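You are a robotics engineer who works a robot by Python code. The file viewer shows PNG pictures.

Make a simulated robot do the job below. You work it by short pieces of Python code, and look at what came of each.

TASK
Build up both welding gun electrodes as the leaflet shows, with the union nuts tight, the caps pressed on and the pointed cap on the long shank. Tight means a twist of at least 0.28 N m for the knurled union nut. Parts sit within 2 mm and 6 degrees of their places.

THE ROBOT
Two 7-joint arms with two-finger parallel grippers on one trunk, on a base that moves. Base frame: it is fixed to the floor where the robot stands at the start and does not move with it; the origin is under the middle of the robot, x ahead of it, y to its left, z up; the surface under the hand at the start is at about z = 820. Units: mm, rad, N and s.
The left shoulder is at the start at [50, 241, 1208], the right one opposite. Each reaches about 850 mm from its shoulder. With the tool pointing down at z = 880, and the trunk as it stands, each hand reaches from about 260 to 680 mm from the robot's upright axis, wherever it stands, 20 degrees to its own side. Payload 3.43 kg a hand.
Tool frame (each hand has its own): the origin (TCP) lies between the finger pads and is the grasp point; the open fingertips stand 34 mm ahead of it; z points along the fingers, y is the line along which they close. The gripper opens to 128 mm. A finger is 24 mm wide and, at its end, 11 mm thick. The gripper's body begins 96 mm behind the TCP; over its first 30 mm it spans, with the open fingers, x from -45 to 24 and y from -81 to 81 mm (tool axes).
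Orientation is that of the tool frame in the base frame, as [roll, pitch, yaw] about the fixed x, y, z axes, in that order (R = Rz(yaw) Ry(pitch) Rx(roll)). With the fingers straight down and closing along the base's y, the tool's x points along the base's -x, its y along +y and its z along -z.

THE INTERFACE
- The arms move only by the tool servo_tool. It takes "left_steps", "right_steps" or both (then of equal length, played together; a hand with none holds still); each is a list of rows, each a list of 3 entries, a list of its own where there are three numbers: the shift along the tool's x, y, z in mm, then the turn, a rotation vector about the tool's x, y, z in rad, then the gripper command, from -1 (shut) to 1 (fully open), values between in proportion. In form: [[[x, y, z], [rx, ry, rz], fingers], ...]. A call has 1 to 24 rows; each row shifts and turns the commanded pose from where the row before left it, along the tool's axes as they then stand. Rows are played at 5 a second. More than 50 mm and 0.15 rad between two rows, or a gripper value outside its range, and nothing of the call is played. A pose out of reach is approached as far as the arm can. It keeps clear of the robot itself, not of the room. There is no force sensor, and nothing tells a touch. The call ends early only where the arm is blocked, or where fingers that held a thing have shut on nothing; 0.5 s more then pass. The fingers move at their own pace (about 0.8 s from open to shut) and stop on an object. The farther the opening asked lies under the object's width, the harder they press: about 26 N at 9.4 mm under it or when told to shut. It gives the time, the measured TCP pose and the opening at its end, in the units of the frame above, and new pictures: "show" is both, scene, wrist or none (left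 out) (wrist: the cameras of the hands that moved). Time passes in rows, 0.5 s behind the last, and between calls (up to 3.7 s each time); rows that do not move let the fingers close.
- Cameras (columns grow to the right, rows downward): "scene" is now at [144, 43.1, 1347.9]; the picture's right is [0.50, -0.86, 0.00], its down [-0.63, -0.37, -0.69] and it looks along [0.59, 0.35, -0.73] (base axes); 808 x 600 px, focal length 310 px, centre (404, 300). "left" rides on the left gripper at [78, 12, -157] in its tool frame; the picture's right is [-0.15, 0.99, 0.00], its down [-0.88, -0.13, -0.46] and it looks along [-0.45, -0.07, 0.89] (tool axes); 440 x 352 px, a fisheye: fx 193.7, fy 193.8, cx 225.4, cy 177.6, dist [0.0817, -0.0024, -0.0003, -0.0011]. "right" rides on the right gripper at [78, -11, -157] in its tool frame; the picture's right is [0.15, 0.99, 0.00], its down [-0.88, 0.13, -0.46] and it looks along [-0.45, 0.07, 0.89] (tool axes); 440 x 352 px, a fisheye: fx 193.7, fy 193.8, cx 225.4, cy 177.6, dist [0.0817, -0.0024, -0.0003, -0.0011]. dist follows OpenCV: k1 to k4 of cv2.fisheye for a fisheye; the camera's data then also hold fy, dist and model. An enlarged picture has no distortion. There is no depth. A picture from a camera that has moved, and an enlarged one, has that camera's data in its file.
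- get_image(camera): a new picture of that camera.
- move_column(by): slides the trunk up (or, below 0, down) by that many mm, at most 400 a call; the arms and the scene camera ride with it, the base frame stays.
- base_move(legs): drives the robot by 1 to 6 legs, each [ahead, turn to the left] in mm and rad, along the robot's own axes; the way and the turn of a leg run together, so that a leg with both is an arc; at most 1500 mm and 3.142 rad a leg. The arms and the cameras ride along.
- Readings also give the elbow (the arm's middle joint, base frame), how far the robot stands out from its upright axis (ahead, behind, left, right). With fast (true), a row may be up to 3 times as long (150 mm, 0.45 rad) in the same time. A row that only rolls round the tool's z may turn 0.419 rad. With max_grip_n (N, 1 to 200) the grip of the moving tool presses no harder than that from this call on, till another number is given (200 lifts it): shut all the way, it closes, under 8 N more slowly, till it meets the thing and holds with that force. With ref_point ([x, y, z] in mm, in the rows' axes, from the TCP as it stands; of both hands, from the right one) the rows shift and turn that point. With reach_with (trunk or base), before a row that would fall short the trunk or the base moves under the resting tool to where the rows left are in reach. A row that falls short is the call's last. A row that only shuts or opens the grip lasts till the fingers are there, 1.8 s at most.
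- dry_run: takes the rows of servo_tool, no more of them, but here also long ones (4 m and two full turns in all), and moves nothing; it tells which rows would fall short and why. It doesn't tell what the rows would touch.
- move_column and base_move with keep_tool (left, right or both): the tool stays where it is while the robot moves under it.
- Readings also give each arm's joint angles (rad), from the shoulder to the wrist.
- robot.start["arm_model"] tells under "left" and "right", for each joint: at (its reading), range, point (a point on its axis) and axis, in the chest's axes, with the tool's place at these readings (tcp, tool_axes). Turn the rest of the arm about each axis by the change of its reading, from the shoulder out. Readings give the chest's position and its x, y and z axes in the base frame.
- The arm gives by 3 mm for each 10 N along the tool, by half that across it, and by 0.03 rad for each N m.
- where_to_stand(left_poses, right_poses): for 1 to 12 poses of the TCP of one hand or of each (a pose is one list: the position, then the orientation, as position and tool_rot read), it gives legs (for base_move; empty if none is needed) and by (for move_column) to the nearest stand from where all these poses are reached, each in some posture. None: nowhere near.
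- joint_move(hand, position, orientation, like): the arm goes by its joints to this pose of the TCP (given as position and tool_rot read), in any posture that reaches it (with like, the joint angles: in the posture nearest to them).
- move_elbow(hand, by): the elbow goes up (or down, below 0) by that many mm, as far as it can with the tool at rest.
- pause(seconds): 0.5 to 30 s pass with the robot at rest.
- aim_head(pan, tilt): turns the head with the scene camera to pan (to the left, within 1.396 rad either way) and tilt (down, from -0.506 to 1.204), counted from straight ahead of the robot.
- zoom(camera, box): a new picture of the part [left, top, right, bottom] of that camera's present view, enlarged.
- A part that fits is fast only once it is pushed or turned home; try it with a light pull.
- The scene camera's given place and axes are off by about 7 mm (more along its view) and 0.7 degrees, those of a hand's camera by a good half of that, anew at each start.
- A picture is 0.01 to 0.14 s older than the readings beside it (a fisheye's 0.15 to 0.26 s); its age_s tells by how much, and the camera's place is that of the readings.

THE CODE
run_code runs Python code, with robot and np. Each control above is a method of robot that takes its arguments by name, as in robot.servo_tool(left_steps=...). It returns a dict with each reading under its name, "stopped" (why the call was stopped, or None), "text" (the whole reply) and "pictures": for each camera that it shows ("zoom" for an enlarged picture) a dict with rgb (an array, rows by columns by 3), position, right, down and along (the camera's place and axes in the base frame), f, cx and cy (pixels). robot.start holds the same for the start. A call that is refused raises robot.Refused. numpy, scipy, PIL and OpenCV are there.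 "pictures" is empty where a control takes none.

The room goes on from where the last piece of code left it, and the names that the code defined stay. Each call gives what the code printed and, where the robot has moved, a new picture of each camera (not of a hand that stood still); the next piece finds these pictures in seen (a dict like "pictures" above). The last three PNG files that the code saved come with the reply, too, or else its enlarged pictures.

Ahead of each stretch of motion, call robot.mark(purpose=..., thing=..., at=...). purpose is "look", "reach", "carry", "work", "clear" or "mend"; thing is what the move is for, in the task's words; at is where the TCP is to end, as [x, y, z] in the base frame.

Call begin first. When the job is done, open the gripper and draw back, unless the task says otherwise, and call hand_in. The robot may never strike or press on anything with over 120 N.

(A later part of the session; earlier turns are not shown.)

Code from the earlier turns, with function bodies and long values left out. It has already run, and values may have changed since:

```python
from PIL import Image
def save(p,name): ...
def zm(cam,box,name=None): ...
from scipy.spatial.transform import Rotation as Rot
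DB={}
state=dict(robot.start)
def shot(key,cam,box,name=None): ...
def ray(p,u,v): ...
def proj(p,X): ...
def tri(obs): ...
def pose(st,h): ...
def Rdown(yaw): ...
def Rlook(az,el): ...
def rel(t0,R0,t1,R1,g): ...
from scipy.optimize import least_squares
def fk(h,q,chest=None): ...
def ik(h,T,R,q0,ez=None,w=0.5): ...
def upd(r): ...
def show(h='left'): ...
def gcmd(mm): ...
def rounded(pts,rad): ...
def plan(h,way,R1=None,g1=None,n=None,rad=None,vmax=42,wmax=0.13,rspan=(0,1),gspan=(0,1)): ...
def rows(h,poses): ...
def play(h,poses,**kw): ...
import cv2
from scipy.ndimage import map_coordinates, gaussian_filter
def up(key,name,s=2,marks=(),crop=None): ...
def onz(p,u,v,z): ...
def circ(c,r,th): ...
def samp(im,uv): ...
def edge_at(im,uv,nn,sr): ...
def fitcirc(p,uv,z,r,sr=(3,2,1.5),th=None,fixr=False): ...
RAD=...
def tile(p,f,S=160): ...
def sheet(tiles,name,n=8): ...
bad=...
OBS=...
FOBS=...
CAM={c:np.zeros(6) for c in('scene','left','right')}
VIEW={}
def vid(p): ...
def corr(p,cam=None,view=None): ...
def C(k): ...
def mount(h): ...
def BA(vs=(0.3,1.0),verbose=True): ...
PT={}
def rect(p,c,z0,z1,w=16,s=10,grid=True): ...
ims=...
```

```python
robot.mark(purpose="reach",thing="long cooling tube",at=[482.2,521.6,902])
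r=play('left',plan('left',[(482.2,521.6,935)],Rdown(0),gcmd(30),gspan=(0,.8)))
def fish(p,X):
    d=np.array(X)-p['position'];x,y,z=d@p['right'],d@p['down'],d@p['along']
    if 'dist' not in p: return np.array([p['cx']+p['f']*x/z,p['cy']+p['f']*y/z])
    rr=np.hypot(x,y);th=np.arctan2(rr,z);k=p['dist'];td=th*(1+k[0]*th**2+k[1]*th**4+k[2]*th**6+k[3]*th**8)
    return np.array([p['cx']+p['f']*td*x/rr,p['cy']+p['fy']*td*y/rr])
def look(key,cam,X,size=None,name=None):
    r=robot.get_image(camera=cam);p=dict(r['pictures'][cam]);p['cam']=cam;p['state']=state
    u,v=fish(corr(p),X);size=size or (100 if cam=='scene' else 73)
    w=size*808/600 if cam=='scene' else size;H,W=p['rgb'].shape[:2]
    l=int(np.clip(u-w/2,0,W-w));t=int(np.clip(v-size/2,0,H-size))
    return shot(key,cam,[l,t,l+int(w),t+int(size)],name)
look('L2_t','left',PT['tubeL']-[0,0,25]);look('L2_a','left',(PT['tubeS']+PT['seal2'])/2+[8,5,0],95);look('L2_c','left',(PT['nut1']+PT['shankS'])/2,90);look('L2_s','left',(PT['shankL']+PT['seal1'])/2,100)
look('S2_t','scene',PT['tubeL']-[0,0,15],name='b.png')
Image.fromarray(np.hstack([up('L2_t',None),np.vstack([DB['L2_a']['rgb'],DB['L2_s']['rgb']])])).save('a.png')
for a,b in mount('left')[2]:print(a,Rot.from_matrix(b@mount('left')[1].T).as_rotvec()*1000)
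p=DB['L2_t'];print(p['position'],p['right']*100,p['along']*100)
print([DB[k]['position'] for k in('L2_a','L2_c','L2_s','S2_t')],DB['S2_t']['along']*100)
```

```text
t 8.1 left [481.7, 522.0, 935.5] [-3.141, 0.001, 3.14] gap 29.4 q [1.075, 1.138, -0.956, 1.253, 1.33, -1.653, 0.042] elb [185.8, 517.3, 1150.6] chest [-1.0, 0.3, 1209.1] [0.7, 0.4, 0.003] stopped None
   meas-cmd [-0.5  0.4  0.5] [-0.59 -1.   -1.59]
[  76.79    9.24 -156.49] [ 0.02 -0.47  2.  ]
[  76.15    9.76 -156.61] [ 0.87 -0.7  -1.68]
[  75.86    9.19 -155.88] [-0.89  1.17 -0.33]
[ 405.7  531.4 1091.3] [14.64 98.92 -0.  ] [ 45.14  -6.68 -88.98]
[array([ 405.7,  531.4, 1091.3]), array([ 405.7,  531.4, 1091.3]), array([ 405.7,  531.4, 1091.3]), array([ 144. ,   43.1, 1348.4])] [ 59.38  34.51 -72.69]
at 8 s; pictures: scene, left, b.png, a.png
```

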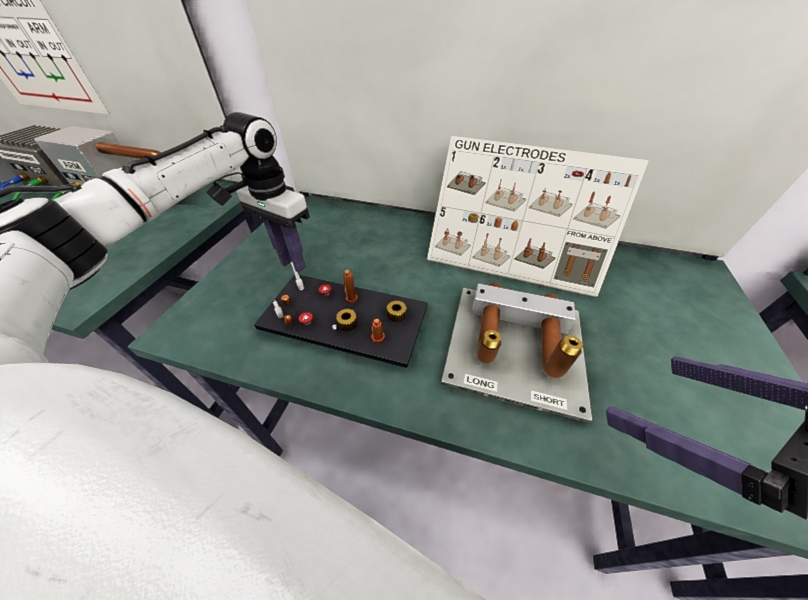

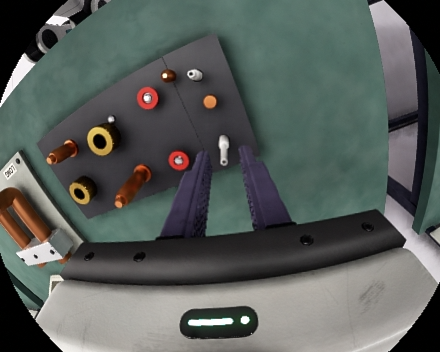

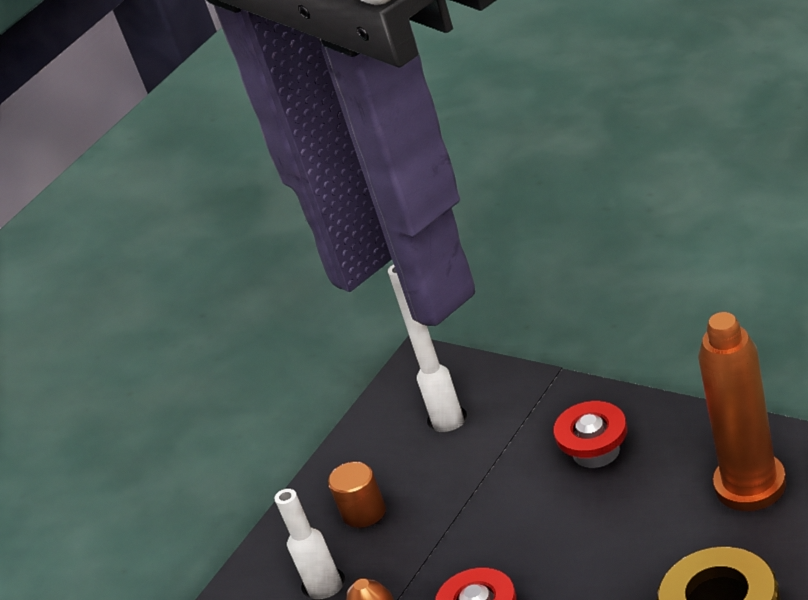

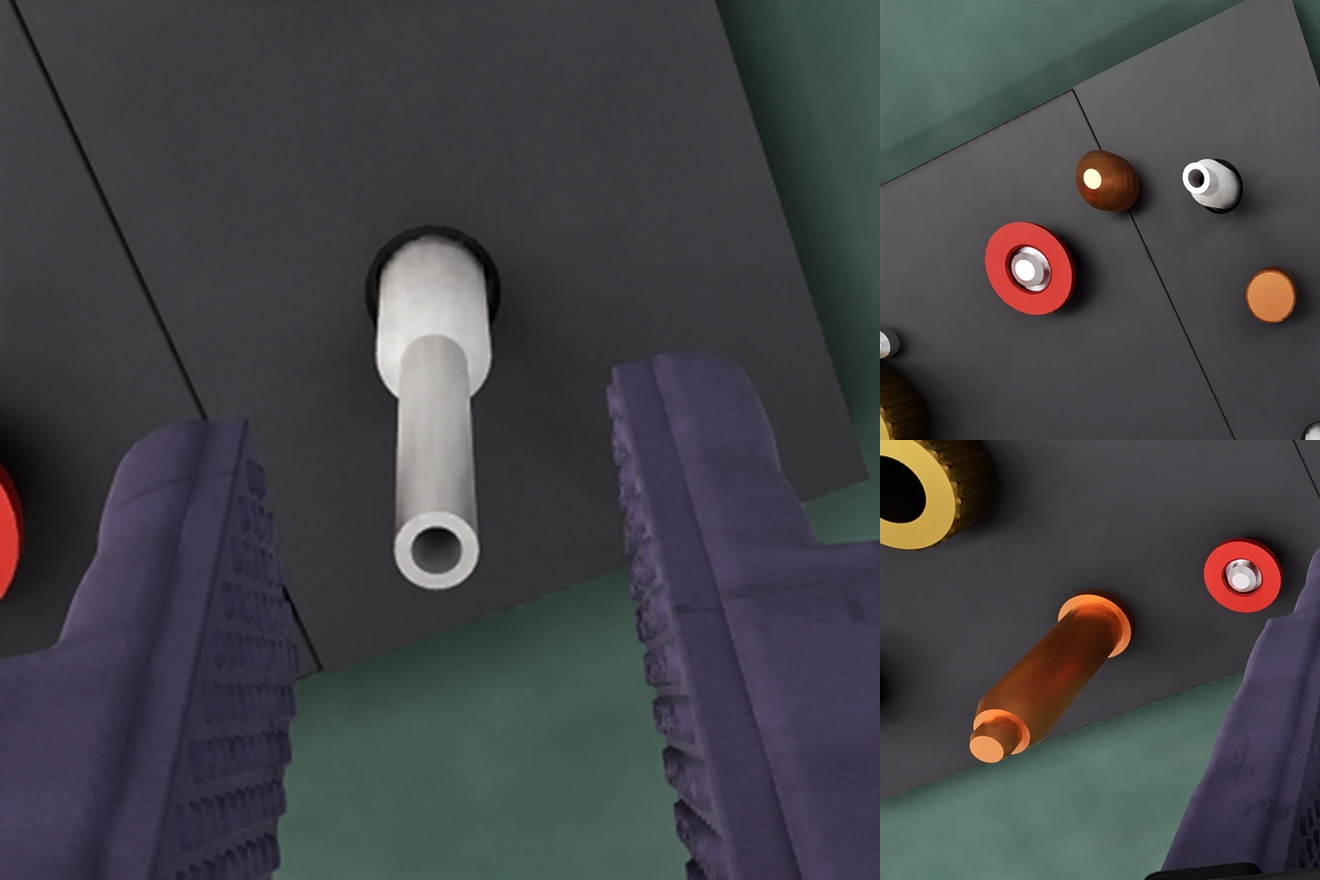

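```python
RAD.update(tubeL=3.65,tubeS=3.65,capF=7.6,seal1=13.6,seal2=13.6,shankL=4.7,shankS=4.7,nut1=10.85,nut2=10.85,pin=3.05,pin1=3.05,pin2=3.05,capP=2.55,armL=6.3,armS=6.3)
def addobs(k,names,sig=.3):
    T=[]
    for n in names:
        p=C(k);uv=proj(p,PT[n])
        if (uv<15).any() or uv[0]>p['rgb'].shape[1]-15 or uv[1]>p['rgb'].shape[0]-15: print(k,n,'outside');continue
        f=fitcirc(p,uv,PT[n][2],RAD[n],sr=(4,2,1.5));print(k,n,'d mm',f['c']-PT[n],round(f['r'],2),round(f['rms'],2))
        OBS.append((k,n,*f['uv'],1. if n in('capF','armL','armS') else sig));T.append(tile(p,f))
    return T
T=addobs('L2_t',['tubeL'])+addobs('L2_a',['tubeS','capP','capF','seal2','pin2'])+addobs('L2_c',['nut1','shankS','pin'])+addobs('L2_s',['shankL','seal1','pin1'])
sheet(T,'a.png',6)
OBS=[o for o in OBS if o[:2] not in[('L0_tray','seam1'),('R0_tray','seam1')]]
OBS+=[('L2_t','seam1',160.7,335.3,.8),('L2_a','seam2',193.3,90,.8)]
FOBS+=[('L2_t','left',1,-1,124,209.7,1.5),('L2_t','left',1,1,306,183.5,1.5),('S2_t','left',1,1,347,292,2)]
BA(vs=(.08,.2))
```

```text
L2_t tubeL d mm [-0.72 -0.28  0.  ] 2.83 0.3
L2_a tubeS d mm [-0.   -0.45  0.  ] 3.51 0.05
L2_a capP d mm [ 0.02 -0.05  0.  ] 2.52 0.03
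L2_a capF d mm [-0.5  -0.64  0.  ] 7.34 0.2
L2_a seal2 d mm [-0.27  0.34  0.  ] 13.42 0.05
L2_a pin2 d mm [-0.26  0.38  0.  ] 2.98 0.03
L2_c nut1 d mm [-0.7   1.64  0.  ] 10.76 0.05
L2_c shankS d mm [-0.7   3.23  0.  ] 4.56 0.05
L2_c pin d mm [-0.4  1.2  0. ] 3.04 0.13
L2_s shankL d mm [-0.09  0.84  0.  ] 5.09 0.33
L2_s seal1 d mm [-1.41  0.3   0.  ] 13.39 0.05
L2_s pin1 d mm [-1.1  -0.22  0.  ] 3.4 0.33
cost 138.51229554904882 273 122 finger [ 1.21 31.91]
scene [-0.38 -4.16 -8.72 -1.59  5.02  6.64] [0.97 0.88 1.07 1.13 1.37 1.14]
left [ 0.78  2.08  5.79  5.54  7.2  -2.56] [0.23 0.46 0.75 0.75 0.79 1.19]
right [-1.15 -0.07 -2.91  5.1  -3.28 -5.99] [0.94 1.24 1.17 2.06 1.8  1.26]
('left', 0.0) [ 0.02  0.06 -0.01 -0.07  0.02 -0.01]
('left', 6.5) [-0.1  -0.23  0.65  0.34  0.08  0.17]
('left', 8.1) [ 0.07  0.09 -0.33 -0.2  -0.09 -0.17]
('right', 0.0) [-0.02  0.01  0.01 -0.01 -0.04 -0.02]
('right', 3.9) [ 0.01 -0.01 -0.01  0.02  0.03  0.01]
armL [499.3   68.56 920.09] [0.46 0.66 0.76]
armS [526.23 -48.74 950.91] [0.54 0.78 0.85]
b1 [442.21 112.34 836.44] [0.62 0.81 0.89]
b2 [ 495.05 -112.65  836.48] [0.8  0.99 0.89]
b3 [634.24 130.17 886.54] [0.9  0.8  0.89]
b4 [654.57  43.75 886.53] [0.88 0.86 0.89]
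b5 [674.31 -42.02 886.57] [0.94 0.96 0.89]
capF [426.94 512.75 854.8 ] [0.3  0.29 0.86]
capP [387.61 467.29 859.57] [0.22 0.22 0.74]
nut1 [446.87 356.67 860.34] [0.26 0.31 0.72]
nut2 [520.28 277.   860.4 ] [0.37 0.38 0.72]
pin [423.21 372.58 843.43] [0.25 0.3  0.72]
pin1 [496.55 457.27 852.39] [0.28 0.23 0.74]
pin2 [408.29 436.67 852.46] [0.22 0.24 0.73]
seal1 [496.61 457.37 849.16] [0.28 0.21 0.74]
seal2 [408.28 436.63 849.3 ] [0.23 0.24 0.73]
seam1 [526.92 500.34 834.99] [0.38 0.24 0.79]
seam2 [361.47 461.41 834.96] [0.28 0.31 0.79]
shankL [512.41 393.56 919.03] [0.29 0.23 0.73]
shankS [449.33 279.85 889.  ] [0.3  0.38 0.73]
tc2 [422.62 196.26 834.95] [0.6  0.71 0.8 ]
tc3 [588.64 235.4  835.01] [0.7  0.55 0.8 ]
tubeL [482.13 521.57 911.6 ] [0.27 0.16 0.77]
tubeS [393.49 500.65 881.66] [0.22 0.2  0.75]
res ('L1_b', 'pin1') [-0.77 -0.34]
res ('L1_c', 'shankS') [ 1.84 -0.1 ]
res ('L2_c', 'nut1') [-0.73  0.71]
res ('L2_c', 'shankS') [-0.76  0.89]
res ('L2_s', 'shankL') [-0.04 -2.81]
res ('L2_s', 'seal1') [0.   1.57]
res ('L2_s', 'pin1') [0.74 0.55]
res ('L2_t', 'seam1') [0.54 2.57]
res ('L0_f2', 'left') [0.45 3.5 ]
res ('L2_t', 'left') [-3.49 -3.54]
at 8 s; pictures: a.png
```

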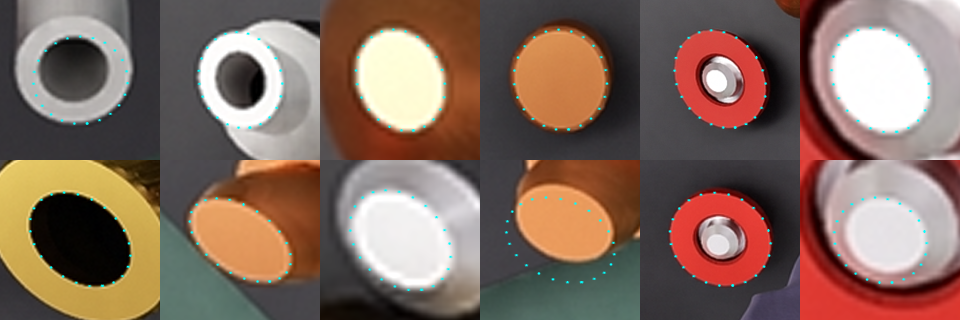

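```python
def coarse(p,X,r,S=16):
    im=gaussian_filter(p['rgb'].astype(float),(1,1,0));th=np.linspace(0,2*np.pi,48,endpoint=False)
    a=proj(p,circ(X,r,th));tg=proj(p,circ(X,r,th+.01))-a;nn=np.stack([tg[:,1],-tg[:,0]],1);nn/=np.linalg.norm(nn,axis=1)[:,None]
    D=np.stack(np.meshgrid(np.arange(-S,S+1.),np.arange(-S,S+1.)),-1).reshape(-1,1,2)
    g=np.sqrt(np.linalg.norm(samp(im,a+D+nn)-samp(im,a+D-nn),axis=-1)).mean(1)
    return proj(p,X)+D[np.argmax(g),0]
def addobs(k,names,sig=.3,S=14):
    global OBS
    T=[]
    for n in names:
        p=C(k);uv=proj(p,PT[n]);OBS=[o for o in OBS if o[:2]!=(k,n)]
        if (uv<15).any() or uv[0]>p['rgb'].shape[1]-15 or uv[1]>p['rgb'].shape[0]-15: print(k,n,'outside');continue
        f=fitcirc(p,coarse(p,PT[n],RAD[n],S),PT[n][2],RAD[n],sr=(2,1.5));print(k,n,'d mm',f['c']-PT[n],round(f['r'],2),round(f['rms'],2))
        OBS.append((k,n,*f['uv'],1.5 if n in('capF','armL','armS') else sig));T.append(tile(p,f))
    return T
T=addobs('L2_t',['tubeL'])+addobs('L2_a',['tubeS','capP','capF','seal2','pin2'])+addobs('L2_c',['nut1','shankS','pin'])+addobs('L2_s',['shankL','seal1','pin1'])
sheet(T,'a.png',6)
INT={c:np.zeros(2) for c in CAM}   # focal scale (1/1000), radial term (1/1000)
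def _warp(p,x,y,inv=False):
    a,b=p.get('int',(0,0))
    r=np.hypot(x,y)+1e-12
    if p['cam']=='scene': 
        s=1+(a+b*r*r)/1000;r2=r/s if inv else r*s
    else:
        th=np.arctan(r);s=1+(a+b*th*th)/1000;r2=np.tan(th/s if inv else th*s)
    return x*r2/r,y*r2/r
def proj(p,X):
    d=np.array(X)-p['position']; z=d@p['along'];x,y=_warp(p,d@p['right']/z,d@p['down']/z)
    return np.stack([p['cx']+p['f']*x,p['cy']+p['f']*y],-1)
def ray(p,u,v):
    x,y=_warp(p,(u-p['cx'])/p['f'],(v-p['cy'])/p['f'],True)
    d=p['along']+p['right']*x+p['down']*y
    return np.array(p['position']),d/np.linalg.norm(d)
def corr(p,cam=None,view=None,it=None):
    x=(CAM if cam is None else cam)[p['cam']]+(VIEW if view is None else view).get(vid(p),0)
    A=np.stack([p['right'],p['down'],p['along']],1)
    q=dict(p);q['position']=p['position']+A@x[:3];B=A@Rot.from_rotvec(x[3:]/1000).as_matrix()
    q['right'],q['down'],q['along']=B.T;q['int']=(INT if it is None else it)[p['cam']];return q
def BA(vs=(0.3,1.0),isg=(10,5),verbose=True):
    names=sorted({o[1] for o in OBS});views=sorted({vid(DB[o[0]]) for o in OBS if DB[o[0]]['cam']!='scene'})
    X0=[PT[n] if n in PT else tri([(k,u,v) for k,m,u,v,s in OBS if m==n])[0] for n in names]
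    keys=sorted({o[0] for o in OBS+FOBS})
    def un(x):
        cam={c:x[6*i:6*i+6] for i,c in enumerate(CAM)};vw={v:x[26+6*i:32+6*i] for i,v in enumerate(views)}
        return cam,vw,x[18:20],dict(zip(names,x[26+6*len(views):].reshape(-1,3))),{c:x[20+2*i:22+2*i] for i,c in enumerate(CAM)}
    FP={k:pose(DB[k]['state'],h) for k,h,*_ in FOBS}
    def f(x):
        cam,vw,fg,P,it=un(x);cs={k:corr(DB[k],cam,vw,it) for k in keys}
        r=[(proj(cs[k],P[n])-(u,v))/s for k,n,u,v,s in OBS]
        for k,h,sx,sy,u,v,s in FOBS:
            t,R=FP[k];c=corr(DB[k],cam,{},it);r.append((proj(c,t+R@[12*sx,sy*(DB[k]['state'][h+'_finger_gap']/2+fg[0]),fg[1]])-(u,v))/s/2)
        r+=[cam['scene']/[5,5,8,9,9,9],cam['left']/[3,3,4,5,5,5],cam['right']/[3,3,4,5,5,5],[fg[0]/4,(fg[1]-34)/1.]]+[v/isg for v in it.values()]
        r+=[v/([vs[0]]*3+[vs[1]]*3) for v in vw.values()]
        for a,b in[('nut1','nut2'),('pin1','pin2'),('seal1','seal2'),('b1','b2'),('b3','b5'),('b3','b4'),('seam1','seam2'),('tc2','seam2'),('tc3','seam1')]: r.append([(P[a][2]-P[b][2])/.15])
        return np.concatenate(r)
    x0=np.r_[np.concatenate(list(CAM.values())),2,34,np.concatenate(list(INT.values())),np.concatenate([VIEW.get(v,np.zeros(6)) for v in views]),np.ravel(X0)]
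    s=least_squares(f,x0,loss='soft_l1',f_scale=2,x_scale='jac',max_nfev=20)
    cam,vw,fg,P,it=un(s.x);CAM.update(cam);VIEW.update(vw);PT.update(P);INT.update(it)
    sd=np.sqrt(np.diag(np.linalg.inv(s.jac.T@s.jac)));cs,vs_,fs,Ps,its=un(sd)
    print('cost',s.cost,len(s.fun),len(s.x),'finger',fg)
    for c in CAM:print(c,CAM[c],cs[c],'int',it[c],its[c])
    if verbose:
        for v in vw:print(v,vw[v])
        for n in names:print(n,P[n],Ps[n])
    for i,o in enumerate(OBS+FOBS):
        if np.abs(s.fun[2*i:2*i+2]).max()>2.2:print('res',o[:2],s.fun[2*i:2*i+2]*o[-1])
BA(vs=(.08,.2))
```

```text
L2_t tubeL d mm [-0.75 -0.33  0.  ] 3.54 0.06
L2_a tubeS d mm [ 0.09 -0.19  0.  ] 3.56 0.05
L2_a capP d mm [ 0.08 -0.09  0.  ] 2.55 0.03
L2_a capF d mm [-0.07 -0.16  0.  ] 7.46 0.25
L2_a seal2 d mm [-0.06  0.02  0.  ] 13.61 0.06
L2_a pin2 d mm [-0.05  0.05  0.  ] 3.03 0.03
L2_c nut1 d mm [-0.26  0.48  0.  ] 10.93 0.06
L2_c shankS d mm [-0.3   0.59  0.  ] 4.68 0.04
L2_c pin d mm [-0.14  0.29  0.  ] 3.08 0.13
L2_s shankL d mm [-0.98  0.86  0.  ] 4.64 0.04
L2_s seal1 d mm [-0.58  0.15  0.  ] 13.56 0.07
L2_s pin1 d mm [-0.52  0.29  0.  ] 3.02 0.07
cost 98.97093550315886 279 128 finger [ 2.08 32.38]
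scene [-0.6  -3.72 -7.37 -0.45  5.73  5.1 ] [1.32 0.99 2.96 1.34 2.02 1.39] int [-6.19  1.91] [4.93 3.73]
left [ 1.33  2.52  1.42  6.32  5.22 -2.83] [0.38 0.59 1.09 0.97 1.1  1.39] int [6.44 0.84] [2.7  2.32]
right [-1.68  0.04 -3.6   4.63 -3.68 -7.54] [1.22 1.25 2.52 2.1  2.38 1.48] int [-1.81 -0.35] [4.45 2.51]
('left', 0.0) [ 0.01  0.01 -0.04 -0.03  0.04 -0.05]
('left', 6.5) [-0.14 -0.35  0.94  0.3   0.05  0.02]
('left', 8.1) [ 0.14  0.34 -0.21 -0.24 -0.07  0.02]
('right', 0.0) [-0.01  0.01  0.01 -0.01 -0.03 -0.02]
('right', 3.9) [ 0.01 -0.01 -0.01  0.02  0.02  0.01]
armL [499.67  67.92 920.35] [0.54 0.88 0.79]
armS [526.73 -49.51 951.31] [0.68 1.07 0.91]
b1 [442.39 111.63 836.3 ] [0.67 0.98 0.94]
b2 [ 495.83 -113.72  836.34] [0.9  1.34 0.94]
b3 [634.96 129.68 886.78] [0.96 1.   0.94]
b4 [655.55  43.07 886.77] [0.98 1.14 0.95]
b5 [675.55 -42.85 886.8 ] [1.07 1.31 0.95]
capF [426.26 512.83 855.35] [0.48 0.39 0.99]
capP [386.73 467.05 860.28] [0.41 0.34 0.86]
nut1 [446.21 356.15 861.37] [0.4  0.44 0.83]
nut2 [519.86 276.51 861.41] [0.45 0.57 0.84]
pin [422.5  372.07 844.38] [0.41 0.43 0.84]
pin1 [496.02 457.23 853.22] [0.44 0.33 0.87]
pin2 [407.5  436.31 853.29] [0.41 0.36 0.86]
seal1 [496.   457.19 850.1 ] [0.44 0.33 0.88]
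seal2 [407.5  436.27 850.16] [0.41 0.36 0.86]
seam1 [526.47 500.34 835.88] [0.51 0.34 0.91]
seam2 [360.55 461.21 835.83] [0.45 0.41 0.9 ]
shankL [511.73 393.35 920.03] [0.41 0.36 0.86]
shankS [448.75 279.24 890.14] [0.39 0.52 0.8 ]
tc2 [422.25 195.68 835.8 ] [0.66 0.86 0.9 ]
tc3 [588.58 234.88 835.9 ] [0.79 0.75 0.91]
tubeL [481.37 521.56 912.55] [0.44 0.29 0.9 ]
tubeS [392.59 500.6  882.3 ] [0.42 0.32 0.87]
res ('L0_tray', 'seal1') [ 0.81 -0.03]
res ('L1_c', 'shankS') [ 1.45 -0.12]
res ('L0_tray', 'tc2') [-2.26  0.99]
res ('L2_t', 'left') [-3.77 -1.11]
at 8 s; pictures: a.png
```

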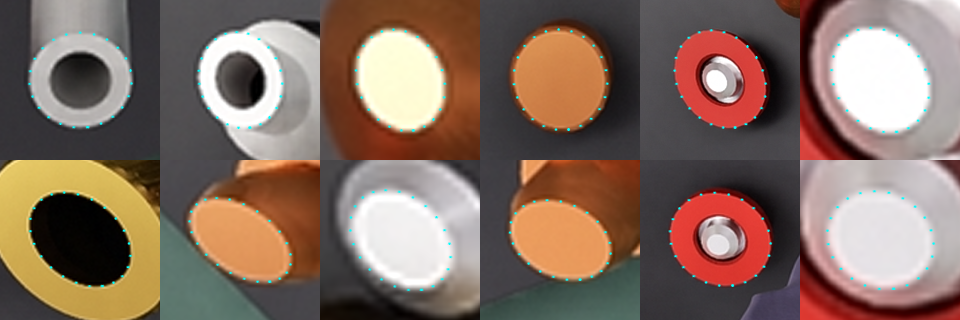

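```python
import inspect
VS={('left',6.5):(3,6)}
def BA(vs=(0.08,.2),isg=(.01,.01),verbose=True):
    names=sorted({o[1] for o in OBS});views=sorted({vid(DB[o[0]]) for o in OBS if DB[o[0]]['cam']!='scene'})
    X0=[PT[n] if n in PT else tri([(k,u,v) for k,m,u,v,s in OBS if m==n])[0] for n in names]
    keys=sorted({o[0] for o in OBS+FOBS})
    def un(x):
        cam={c:x[6*i:6*i+6] for i,c in enumerate(CAM)};vw={v:x[26+6*i:32+6*i] for i,v in enumerate(views)}
        return cam,vw,x[18:20],dict(zip(names,x[26+6*len(views):].reshape(-1,3))),{c:x[20+2*i:22+2*i] for i,c in enumerate(CAM)}
    FP={k:pose(DB[k]['state'],h) for k,h,*_ in FOBS}
    def f(x):
        cam,vw,fg,P,it=un(x);cs={k:corr(DB[k],cam,vw,it) for k in keys}
        r=[(proj(cs[k],P[n])-(u,v))/s for k,n,u,v,s in OBS]
        for k,h,sx,sy,u,v,s in FOBS:
            t,R=FP[k];c=corr(DB[k],cam,{},it);r.append((proj(c,t+R@[12*sx,sy*(DB[k]['state'][h+'_finger_gap']/2+fg[0]),fg[1]])-(u,v))/s/2)
        r+=[cam['scene']/[5,5,8,9,9,9],cam['left']/[3,3,4,5,5,5],cam['right']/[3,3,4,5,5,5],[fg[0]/4,(fg[1]-34)/1.]]+[v/isg for v in it.values()]
        r+=[v/np.repeat(VS.get(k,vs),3) for k,v in vw.items()]
        for a,b in[('nut1','nut2'),('pin1','pin2'),('seal1','seal2'),('b1','b2'),('b3','b5'),('b3','b4'),('seam1','seam2'),('tc2','seam2'),('tc3','seam1')]: r.append([(P[a][2]-P[b][2])/.15])
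        return np.concatenate(r)
    x0=np.r_[np.concatenate(list(CAM.values())),2,34,np.zeros(6),np.concatenate([VIEW.get(v,np.zeros(6)) for v in views]),np.ravel(X0)]
    s=least_squares(f,x0,x_scale='jac',max_nfev=5)
    s=least_squares(f,s.x,loss='soft_l1',f_scale=2,x_scale='jac',max_nfev=10)
    cam,vw,fg,P,it=un(s.x);CAM.update(cam);VIEW.update(vw);PT.update(P);INT.update(it)
    sd=np.sqrt(np.diag(np.linalg.inv(s.jac.T@s.jac)));cs,vs_,fs,Ps,its=un(sd)
    print('cost',s.cost,len(s.fun),len(s.x),'finger',fg)
    for c in CAM:print(c,CAM[c],cs[c],'int',it[c],its[c])
    for v in vw:print(v,vw[v])
    if verbose:
        for n in names:print(n,P[n],Ps[n])
    for i,o in enumerate(OBS+FOBS):
        if np.abs(s.fun[2*i:2*i+2]).max()>2.2:print('res',o[:2],s.fun[2*i:2*i+2]*o[-1])
BA(isg=(10,5),verbose=False);BA()
```

```text
cost 30.63467476695358 279 128 finger [ 2.06 33.4 ]
scene [-0.53 -3.27 -5.64 -0.38  3.35  5.63] [1.27 0.96 2.8  1.32 1.94 1.43] int [-3.  3.] [4.9  3.78]
left [ 0.85  2.06  3.09  6.53  7.05 -3.16] [0.39 0.5  0.99 0.83 1.11 1.44] int [2.45 0.58] [2.62 2.15]
right [-0.58 -0.33 -0.13  5.08 -1.3  -7.5 ] [1.2  1.22 2.39 2.1  2.34 1.51] int [-2.07  0.18] [4.3  2.48]
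('left', 0.0) [ 0.01 -0.02  0.    0.08  0.05 -0.05]
('left', 6.5) [-0.86 -0.82  2.61  1.35  0.91  0.06]
('left', 8.1) [-0.01  0.03 -0.01 -0.07 -0.04  0.04]
('right', 0.0) [-0.    0.    0.    0.    0.   -0.02]
('right', 3.9) [ 0.   -0.   -0.    0.01 -0.    0.01]
res ('L2_t', 'left') [-3.33 -1.06]
cost 33.541490614575366 279 128 finger [ 1.79 33.3 ]
scene [-0.49 -3.22 -6.27 -0.59  3.33  5.58] [1.06 0.88 1.09 1.23 1.54 1.3 ] int [-0.  0.] [0.01 0.01]
left [ 0.82  2.    4.6   6.37  7.35 -3.25] [0.32 0.47 0.67 0.8  0.8  1.39] int [0. 0.] [0.01 0.01]
right [-0.47 -0.37 -0.61  5.12 -1.29 -7.28] [0.94 1.2  1.18 2.07 1.84 1.42] int [-0. -0.] [0.01 0.01]
('left', 0.0) [ 0.   -0.03  0.01  0.08  0.02 -0.04]
('left', 6.5) [-0.98 -0.89  2.68  1.02  1.31  0.28]
('left', 8.1) [ 0.    0.03 -0.01 -0.08 -0.    0.03]
('right', 0.0) [-0.01  0.    0.    0.   -0.01 -0.02]
('right', 3.9) [ 0.01 -0.   -0.    0.01  0.01  0.01]
armL [498.82  70.16 919.57] [0.48 0.68 0.73]
armS [525.87 -46.66 950.32] [0.56 0.82 0.84]
b1 [441.93 113.7  836.1 ] [0.64 0.83 0.88]
b2 [ 495.03 -110.33  836.14] [0.84 1.03 0.88]
b3 [633.29 131.79 886.09] [0.91 0.82 0.87]
b4 [653.67  45.74 886.08] [0.91 0.89 0.88]
b5 [673.51 -39.67 886.12] [0.99 1.   0.88]
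capF [426.14 512.68 854.79] [0.38 0.37 0.83]
capP [386.91 467.13 859.68] [0.29 0.32 0.7 ]
nut1 [446.07 356.9  860.57] [0.31 0.36 0.67]
nut2 [519.32 277.79 860.54] [0.4  0.42 0.67]
pin [422.48 372.73 843.77] [0.3  0.37 0.68]
pin1 [495.55 457.47 852.49] [0.34 0.29 0.7 ]
pin2 [407.57 436.61 852.63] [0.29 0.32 0.69]
seal1 [495.53 457.44 849.39] [0.34 0.29 0.7 ]
seal2 [407.55 436.58 849.51] [0.29 0.33 0.69]
seam1 [525.79 500.39 835.27] [0.41 0.31 0.75]
seam2 [360.73 461.3  835.24] [0.33 0.39 0.75]
shankL [511.31 393.89 918.84] [0.34 0.3  0.68]
shankS [448.49 280.24 889.4 ] [0.33 0.42 0.67]
tc2 [422.12 197.18 835.21] [0.62 0.73 0.76]
tc3 [587.45 236.44 835.3 ] [0.73 0.57 0.77]
tubeL [480.96 521.3  911.61] [0.35 0.27 0.72]
tubeS [392.76 500.45 881.61] [0.31 0.3  0.71]
at 8 s; pictures: none, as the robot has not moved
```

```python
p=shot('L2_t2','left',DB['L2_t']['box']);print(p['position'],p['age_s'],DB['L2_t']['age_s'],[DB[k]['age_s'] for k in('L1_tray','L1_a','L1_b','L1_c')],[DB[k]['position'] for k in('L1_tray','L1_a','L1_b','L1_c')])
for k in('L2_t','L2_t2'):
    f=fitcirc(C(k),proj(C(k),PT['tubeL']),PT['tubeL'][2],3.6);print(f['uv'],f['c'])
for k in('L1_tray','L1_b'):
    f=fitcirc(C(k),proj(C(k),PT['seal1']),PT['seal1'][2],13.6);print(f['uv'],f['c'])
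for uv in[(124,209.7),(306,183.5)]: print(onz(C('L2_t'),*uv,935-33.5))
print(robot.get_image(camera='left')['text'])
```

```text
[ 405.7  531.4 1091.3] 0.226 0.226 [0.246, 0.246, 0.246, 0.246] [array([ 401.5,  530. , 1176.3]), array([ 401.5,  530. , 1176.3]), array([ 401.5,  530. , 1176.3]), array([ 401.5,  530. , 1176.3])]
[218.29 275.19] [480.96 521.31 911.61]
[218.28 275.19] [480.96 521.31 911.61]
[311.17 263.66] [495.77 457.64 849.39]
[107.57 281.77] [495.52 457.45 849.39]
[470.64 506.31 901.5 ]
[470.44 538.03 901.5 ]
taken
at 8 s; pictures: 061_zoom.png
```

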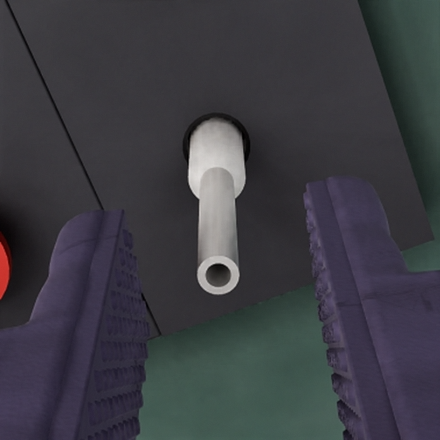

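```python
def hold(ps,n=2,g=None):
    p,R,g0=ps[-1];return ps+[(p,R,g0 if g is None else g)]*n
r=play('left',hold(hold(plan('left',[(480.9,520.9,902)]),1),2,-1),max_grip_n=18)
shot('L3_t','left',DB['L2_t']['box']);up('L3_t','a.png');shot('S3_t','scene',DB['S2_t']['box'],'b.png')
p=DB['L3_t'];print(p['position'],p['right']*100,p['along']*100)
```

```text
t 10.7 left [480.9, 519.5, 902.1] [-3.141, 0.001, 3.14] gap 6.3 q [1.007, 1.133, -0.963, 1.25, 1.326, -1.578, 0.044] elb [180.9, 515.5, 1141.1] chest [-1.0, 0.3, 1209.1] [0.7, 0.4, 0.003] stopped None
   meas-cmd [ 0.  -1.4  0.1] [-0.59 -1.   -1.59]
[ 404.7  530.6 1058.4] [14.81 98.89  0.09] [ 45.29  -6.7  -88.91]
at 11 s; pictures: scene, left, a.png, b.png
```

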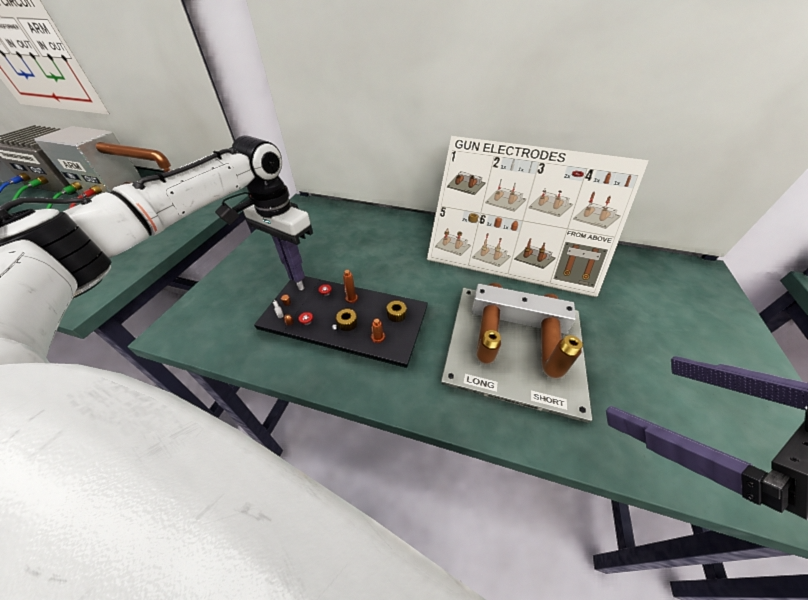

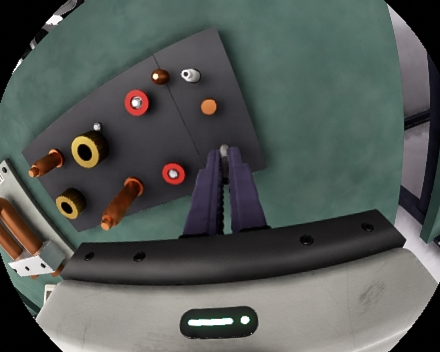

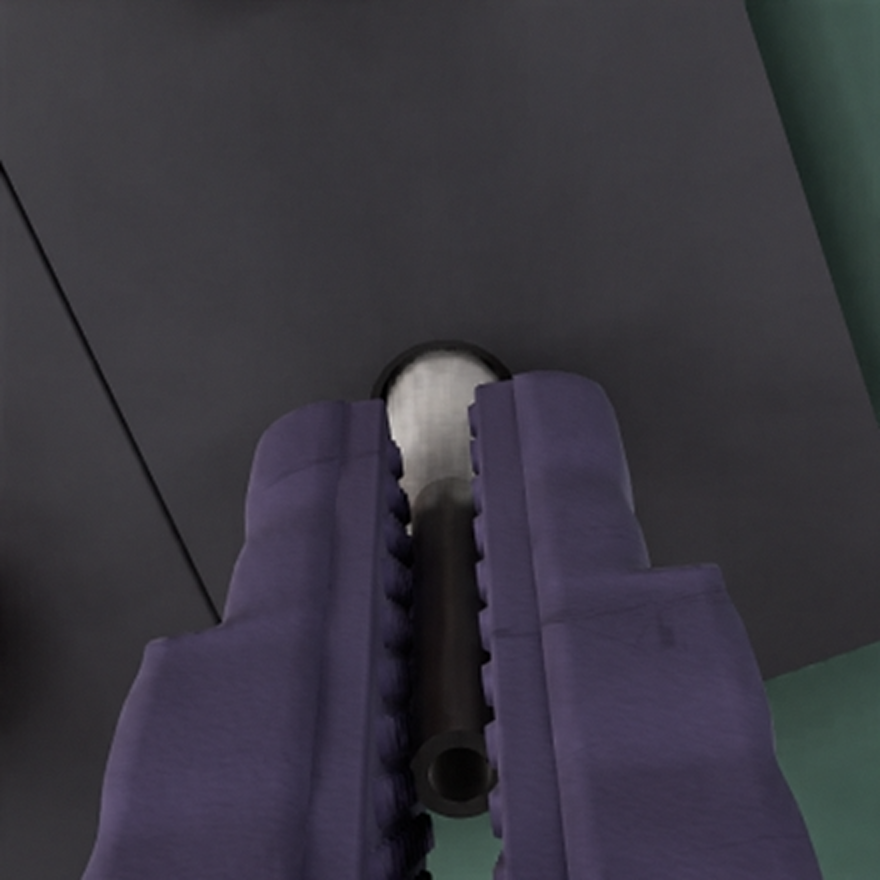

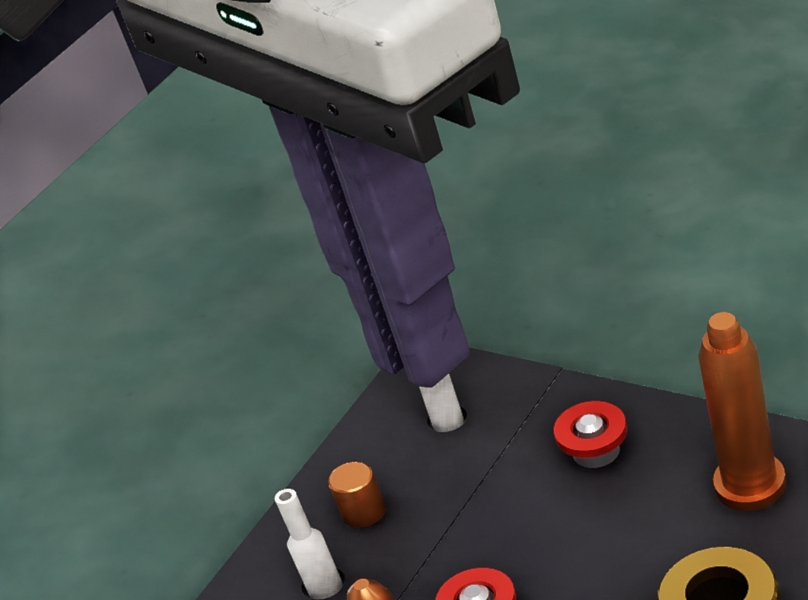

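```python
look('L3_a','left',(PT['tubeS']+PT['seal2'])/2+[8,5,0],105);look('L3_c','left',(PT['nut1']+PT['shankS']+PT['nut2'])/3,100);look('L3_s','left',(PT['shankL']+PT['seal1'])/2,100)
robot.mark(purpose="carry",thing="long cooling tube",at=[498.8,70.2,980])
ps=plan('left',[(480.9,520.9,1040),(498.8,70.2,1040),(498.8,70.2,1013)],rad=[100,60],n=22)
r=play('left',hold(ps))
def look3(tag,X):
    look('S'+tag,'scene',X);look('R'+tag,'right',X);shot('L'+tag,'left',[188,118,261,191])
look3('4',PT['armL']+[0,0,25])
def views(tag,c,z0,z1,name='a.png',w=22,s=8):
    a=rect(C('S'+tag),c,z0,z1,w,s)[0];b=rect(C('R'+tag),c,z0,z1,w,s)[0];H=a.shape[0]
    l=cv2.resize(DB['L'+tag]['rgb'],(H,H),interpolation=cv2.INTER_CUBIC)
    Image.fromarray(np.hstack([a,b,l])).save(name)
views('4',PT['armL'],895,995)
for k in('L4','R4','S4'):p=DB[k];print(p['position'],p['right']*100,p['along']*100)
p=DB['R1_arms'];print(p['position'],p['right']*100,p['along']*100)
```

```text
t 15.6 left [499.3, 70.3, 1012.3] [-3.141, 0.001, 3.14] gap 6.3 q [1.532, 0.34, -1.388, 1.457, 1.513, -1.735, 1.108] elb [350.3, 326.0, 1201.6] chest [-1.0, 0.3, 1208.9] [0.7, 0.4, 0.003] stopped None
   meas-cmd [ 0.5  0.1 -0.7] [-0.59 -1.   -1.59]
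[ 422.5   79.9 1168.1] [14.69 98.91  0.1 ] [ 45.22  -6.63 -88.94]
[ 368.8 -305.5 1031.2] [-89.88  42.19 -11.94] [ 43.6   88.86 -14.25]
[ 144.    43.  1348.2] [ 50.25 -86.46   0.  ] [ 59.38  34.52 -72.68]
[ 368.9 -305.1 1030.8] [-89.89  42.17 -11.91] [ 43.58  88.88 -14.25]
at 16 s; pictures: scene, left, a.png
```

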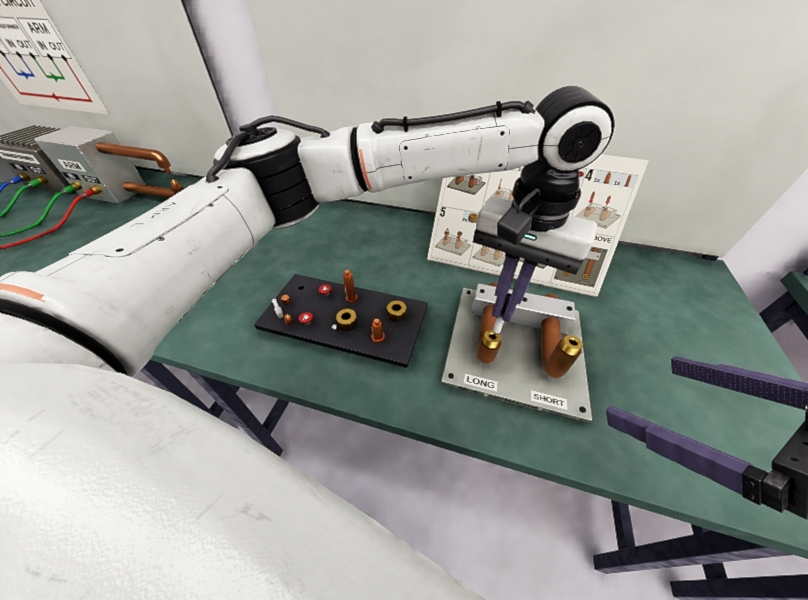

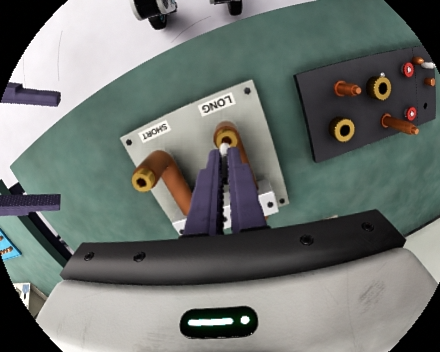

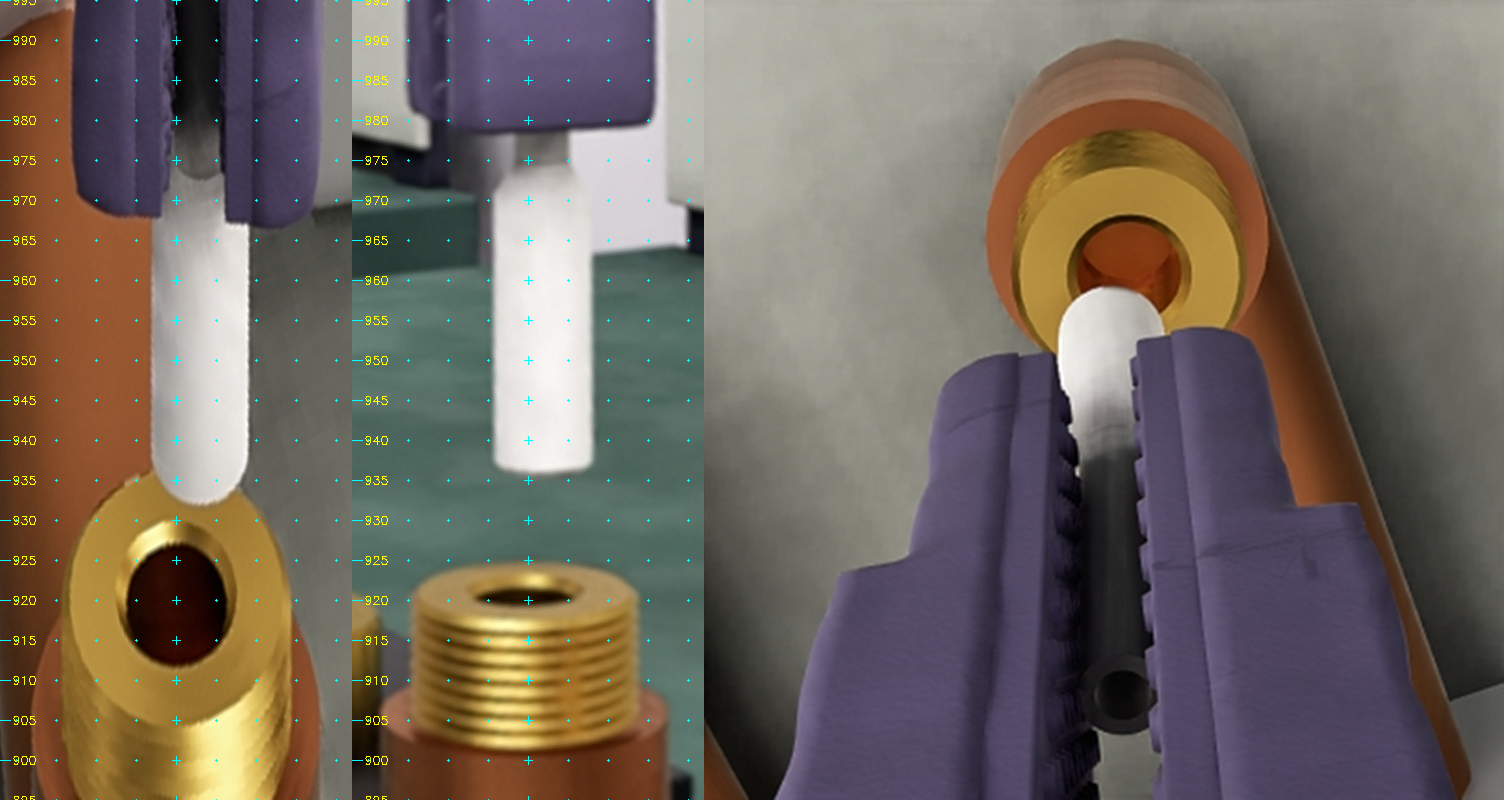

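```python
def sil(p,c,z0,z1,r,rng=5,tol=.7):
    s=10;w=r+rng+2
    im,e=rect(p,c,z0,z1,w,s,grid=False);im=gaussian_filter(im.astype(float),(2,1,0))
    g=np.median(np.linalg.norm(np.gradient(im,axis=1),axis=2),0);a=(np.arange(len(g))+.5)/s-w
    best=max(((np.sqrt(np.interp(o-rr,a,g))+np.sqrt(np.interp(o+rr,a,g)),o,rr) for o in np.arange(-rng,rng,.1) for rr in np.arange(r-tol/2,r+tol/2+.01,.1)))
    E=[]
    for x in(best[1]-best[2],best[1]+best[2]):
        m=np.abs(a-x)<.6;ww=np.clip(g[m]-.5*g[m].max(),0,None);E.append((ww*a[m]).sum()/ww.sum())
    return np.mean(E),(E[1]-E[0])/2,e
def axis(tag,c,zs,zr,r,rng=5,cams='SR',pr=True):
    A=[];b=[];rr=[]
    for k,z in zip(cams,(zs,zr)):
        o,q,e=sil(C(k+tag),c,*z,r,rng);A.append(e);b.append(o);rr.append(q)
    x=np.linalg.solve(A,b)+c[:2]
    if pr:print('  off',np.array(b),'r',np.array(rr),'xy',x)
    return x
c=PT['armL']
aL=axis('4',c,(908,918),(908,918),14.2,2);axis('4',c,(895,903),(895,903),17.8,2)
t1=axis('4',c,(940,950),(940,950),6.1);t2=axis('4',c,(957,966),(958,968),6.1)
look('L4_s','left',PT['armS']);look('L4_c','left',(PT['nut1']+PT['shankS']+PT['nut2'])/3,90);look('L4_b','left',(PT['b1']+PT['b2'])/2,140)
T=addobs('L3_a',['tubeS','capP','capF','seal2','pin2'])+addobs('L3_c',['nut1','nut2','shankS','pin'])+addobs('L3_s',['shankL','seal1','pin1'])+addobs('L4_s',['armS'],S=20)+addobs('L4',['armL'],S=20)+addobs('L4_c',['nut1','nut2','shankS'])
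sheet(T,'a.png',6);up('L4_b','b.png');
```

```text
off [ 0.06 -0.46] r [14.34 14.18] xy [498.3   70.06]
  off [-0.09 -0.5 ] r [18.01 17.99] xy [498.3  70.2]
  off [2.99 1.91] r [6.08 6.14] xy [499.84  67.24]
  off [3.02 1.86] r [6.08 6.15] xy [499.77  67.2 ]
L3_a tubeS d mm [ 1.25 -0.33  0.  ] 3.65 0.04
L3_a capP d mm [ 1.13 -0.87  0.  ] 2.61 0.03
L3_a capF d mm [ 1.98 -0.14  0.  ] 7.57 0.24
L3_a seal2 d mm [ 1.46 -1.43  0.  ] 13.89 0.04
L3_a pin2 d mm [ 1.45 -1.43  0.  ] 3.08 0.03
L3_c nut1 d mm [ 2.09 -3.19  0.  ] 11.17 0.06
L3_c nut2 d mm [ 3.51 -4.89  0.  ] 11.15 0.08
L3_c shankS d mm [ 2.12 -5.72  0.  ] 4.8 0.03
L3_c pin d mm [ 1.65 -2.53  0.  ] 3.15 0.08
L3_s shankL d mm [ 4.26 -3.91  0.  ] 4.8 0.06
L3_s seal1 d mm [ 3.09 -1.16  0.  ] 13.83 0.07
L3_s pin1 d mm [ 3.16 -1.22  0.  ] 3.11 0.14
L4_s armS d mm [-0.26  2.65  0.  ] 6.52 0.23
L4 armL d mm [-1.47  3.95  0.  ] 6.43 0.29
L4_c nut1 d mm [-1.09  3.08  0.  ] 10.92 0.08
L4_c nut2 d mm [-1.06  2.93  0.  ] 10.88 0.06
L4_c shankS d mm [-1.16  3.49  0.  ] 4.68 0.03
at 16 s; pictures: a.png, b.png
```

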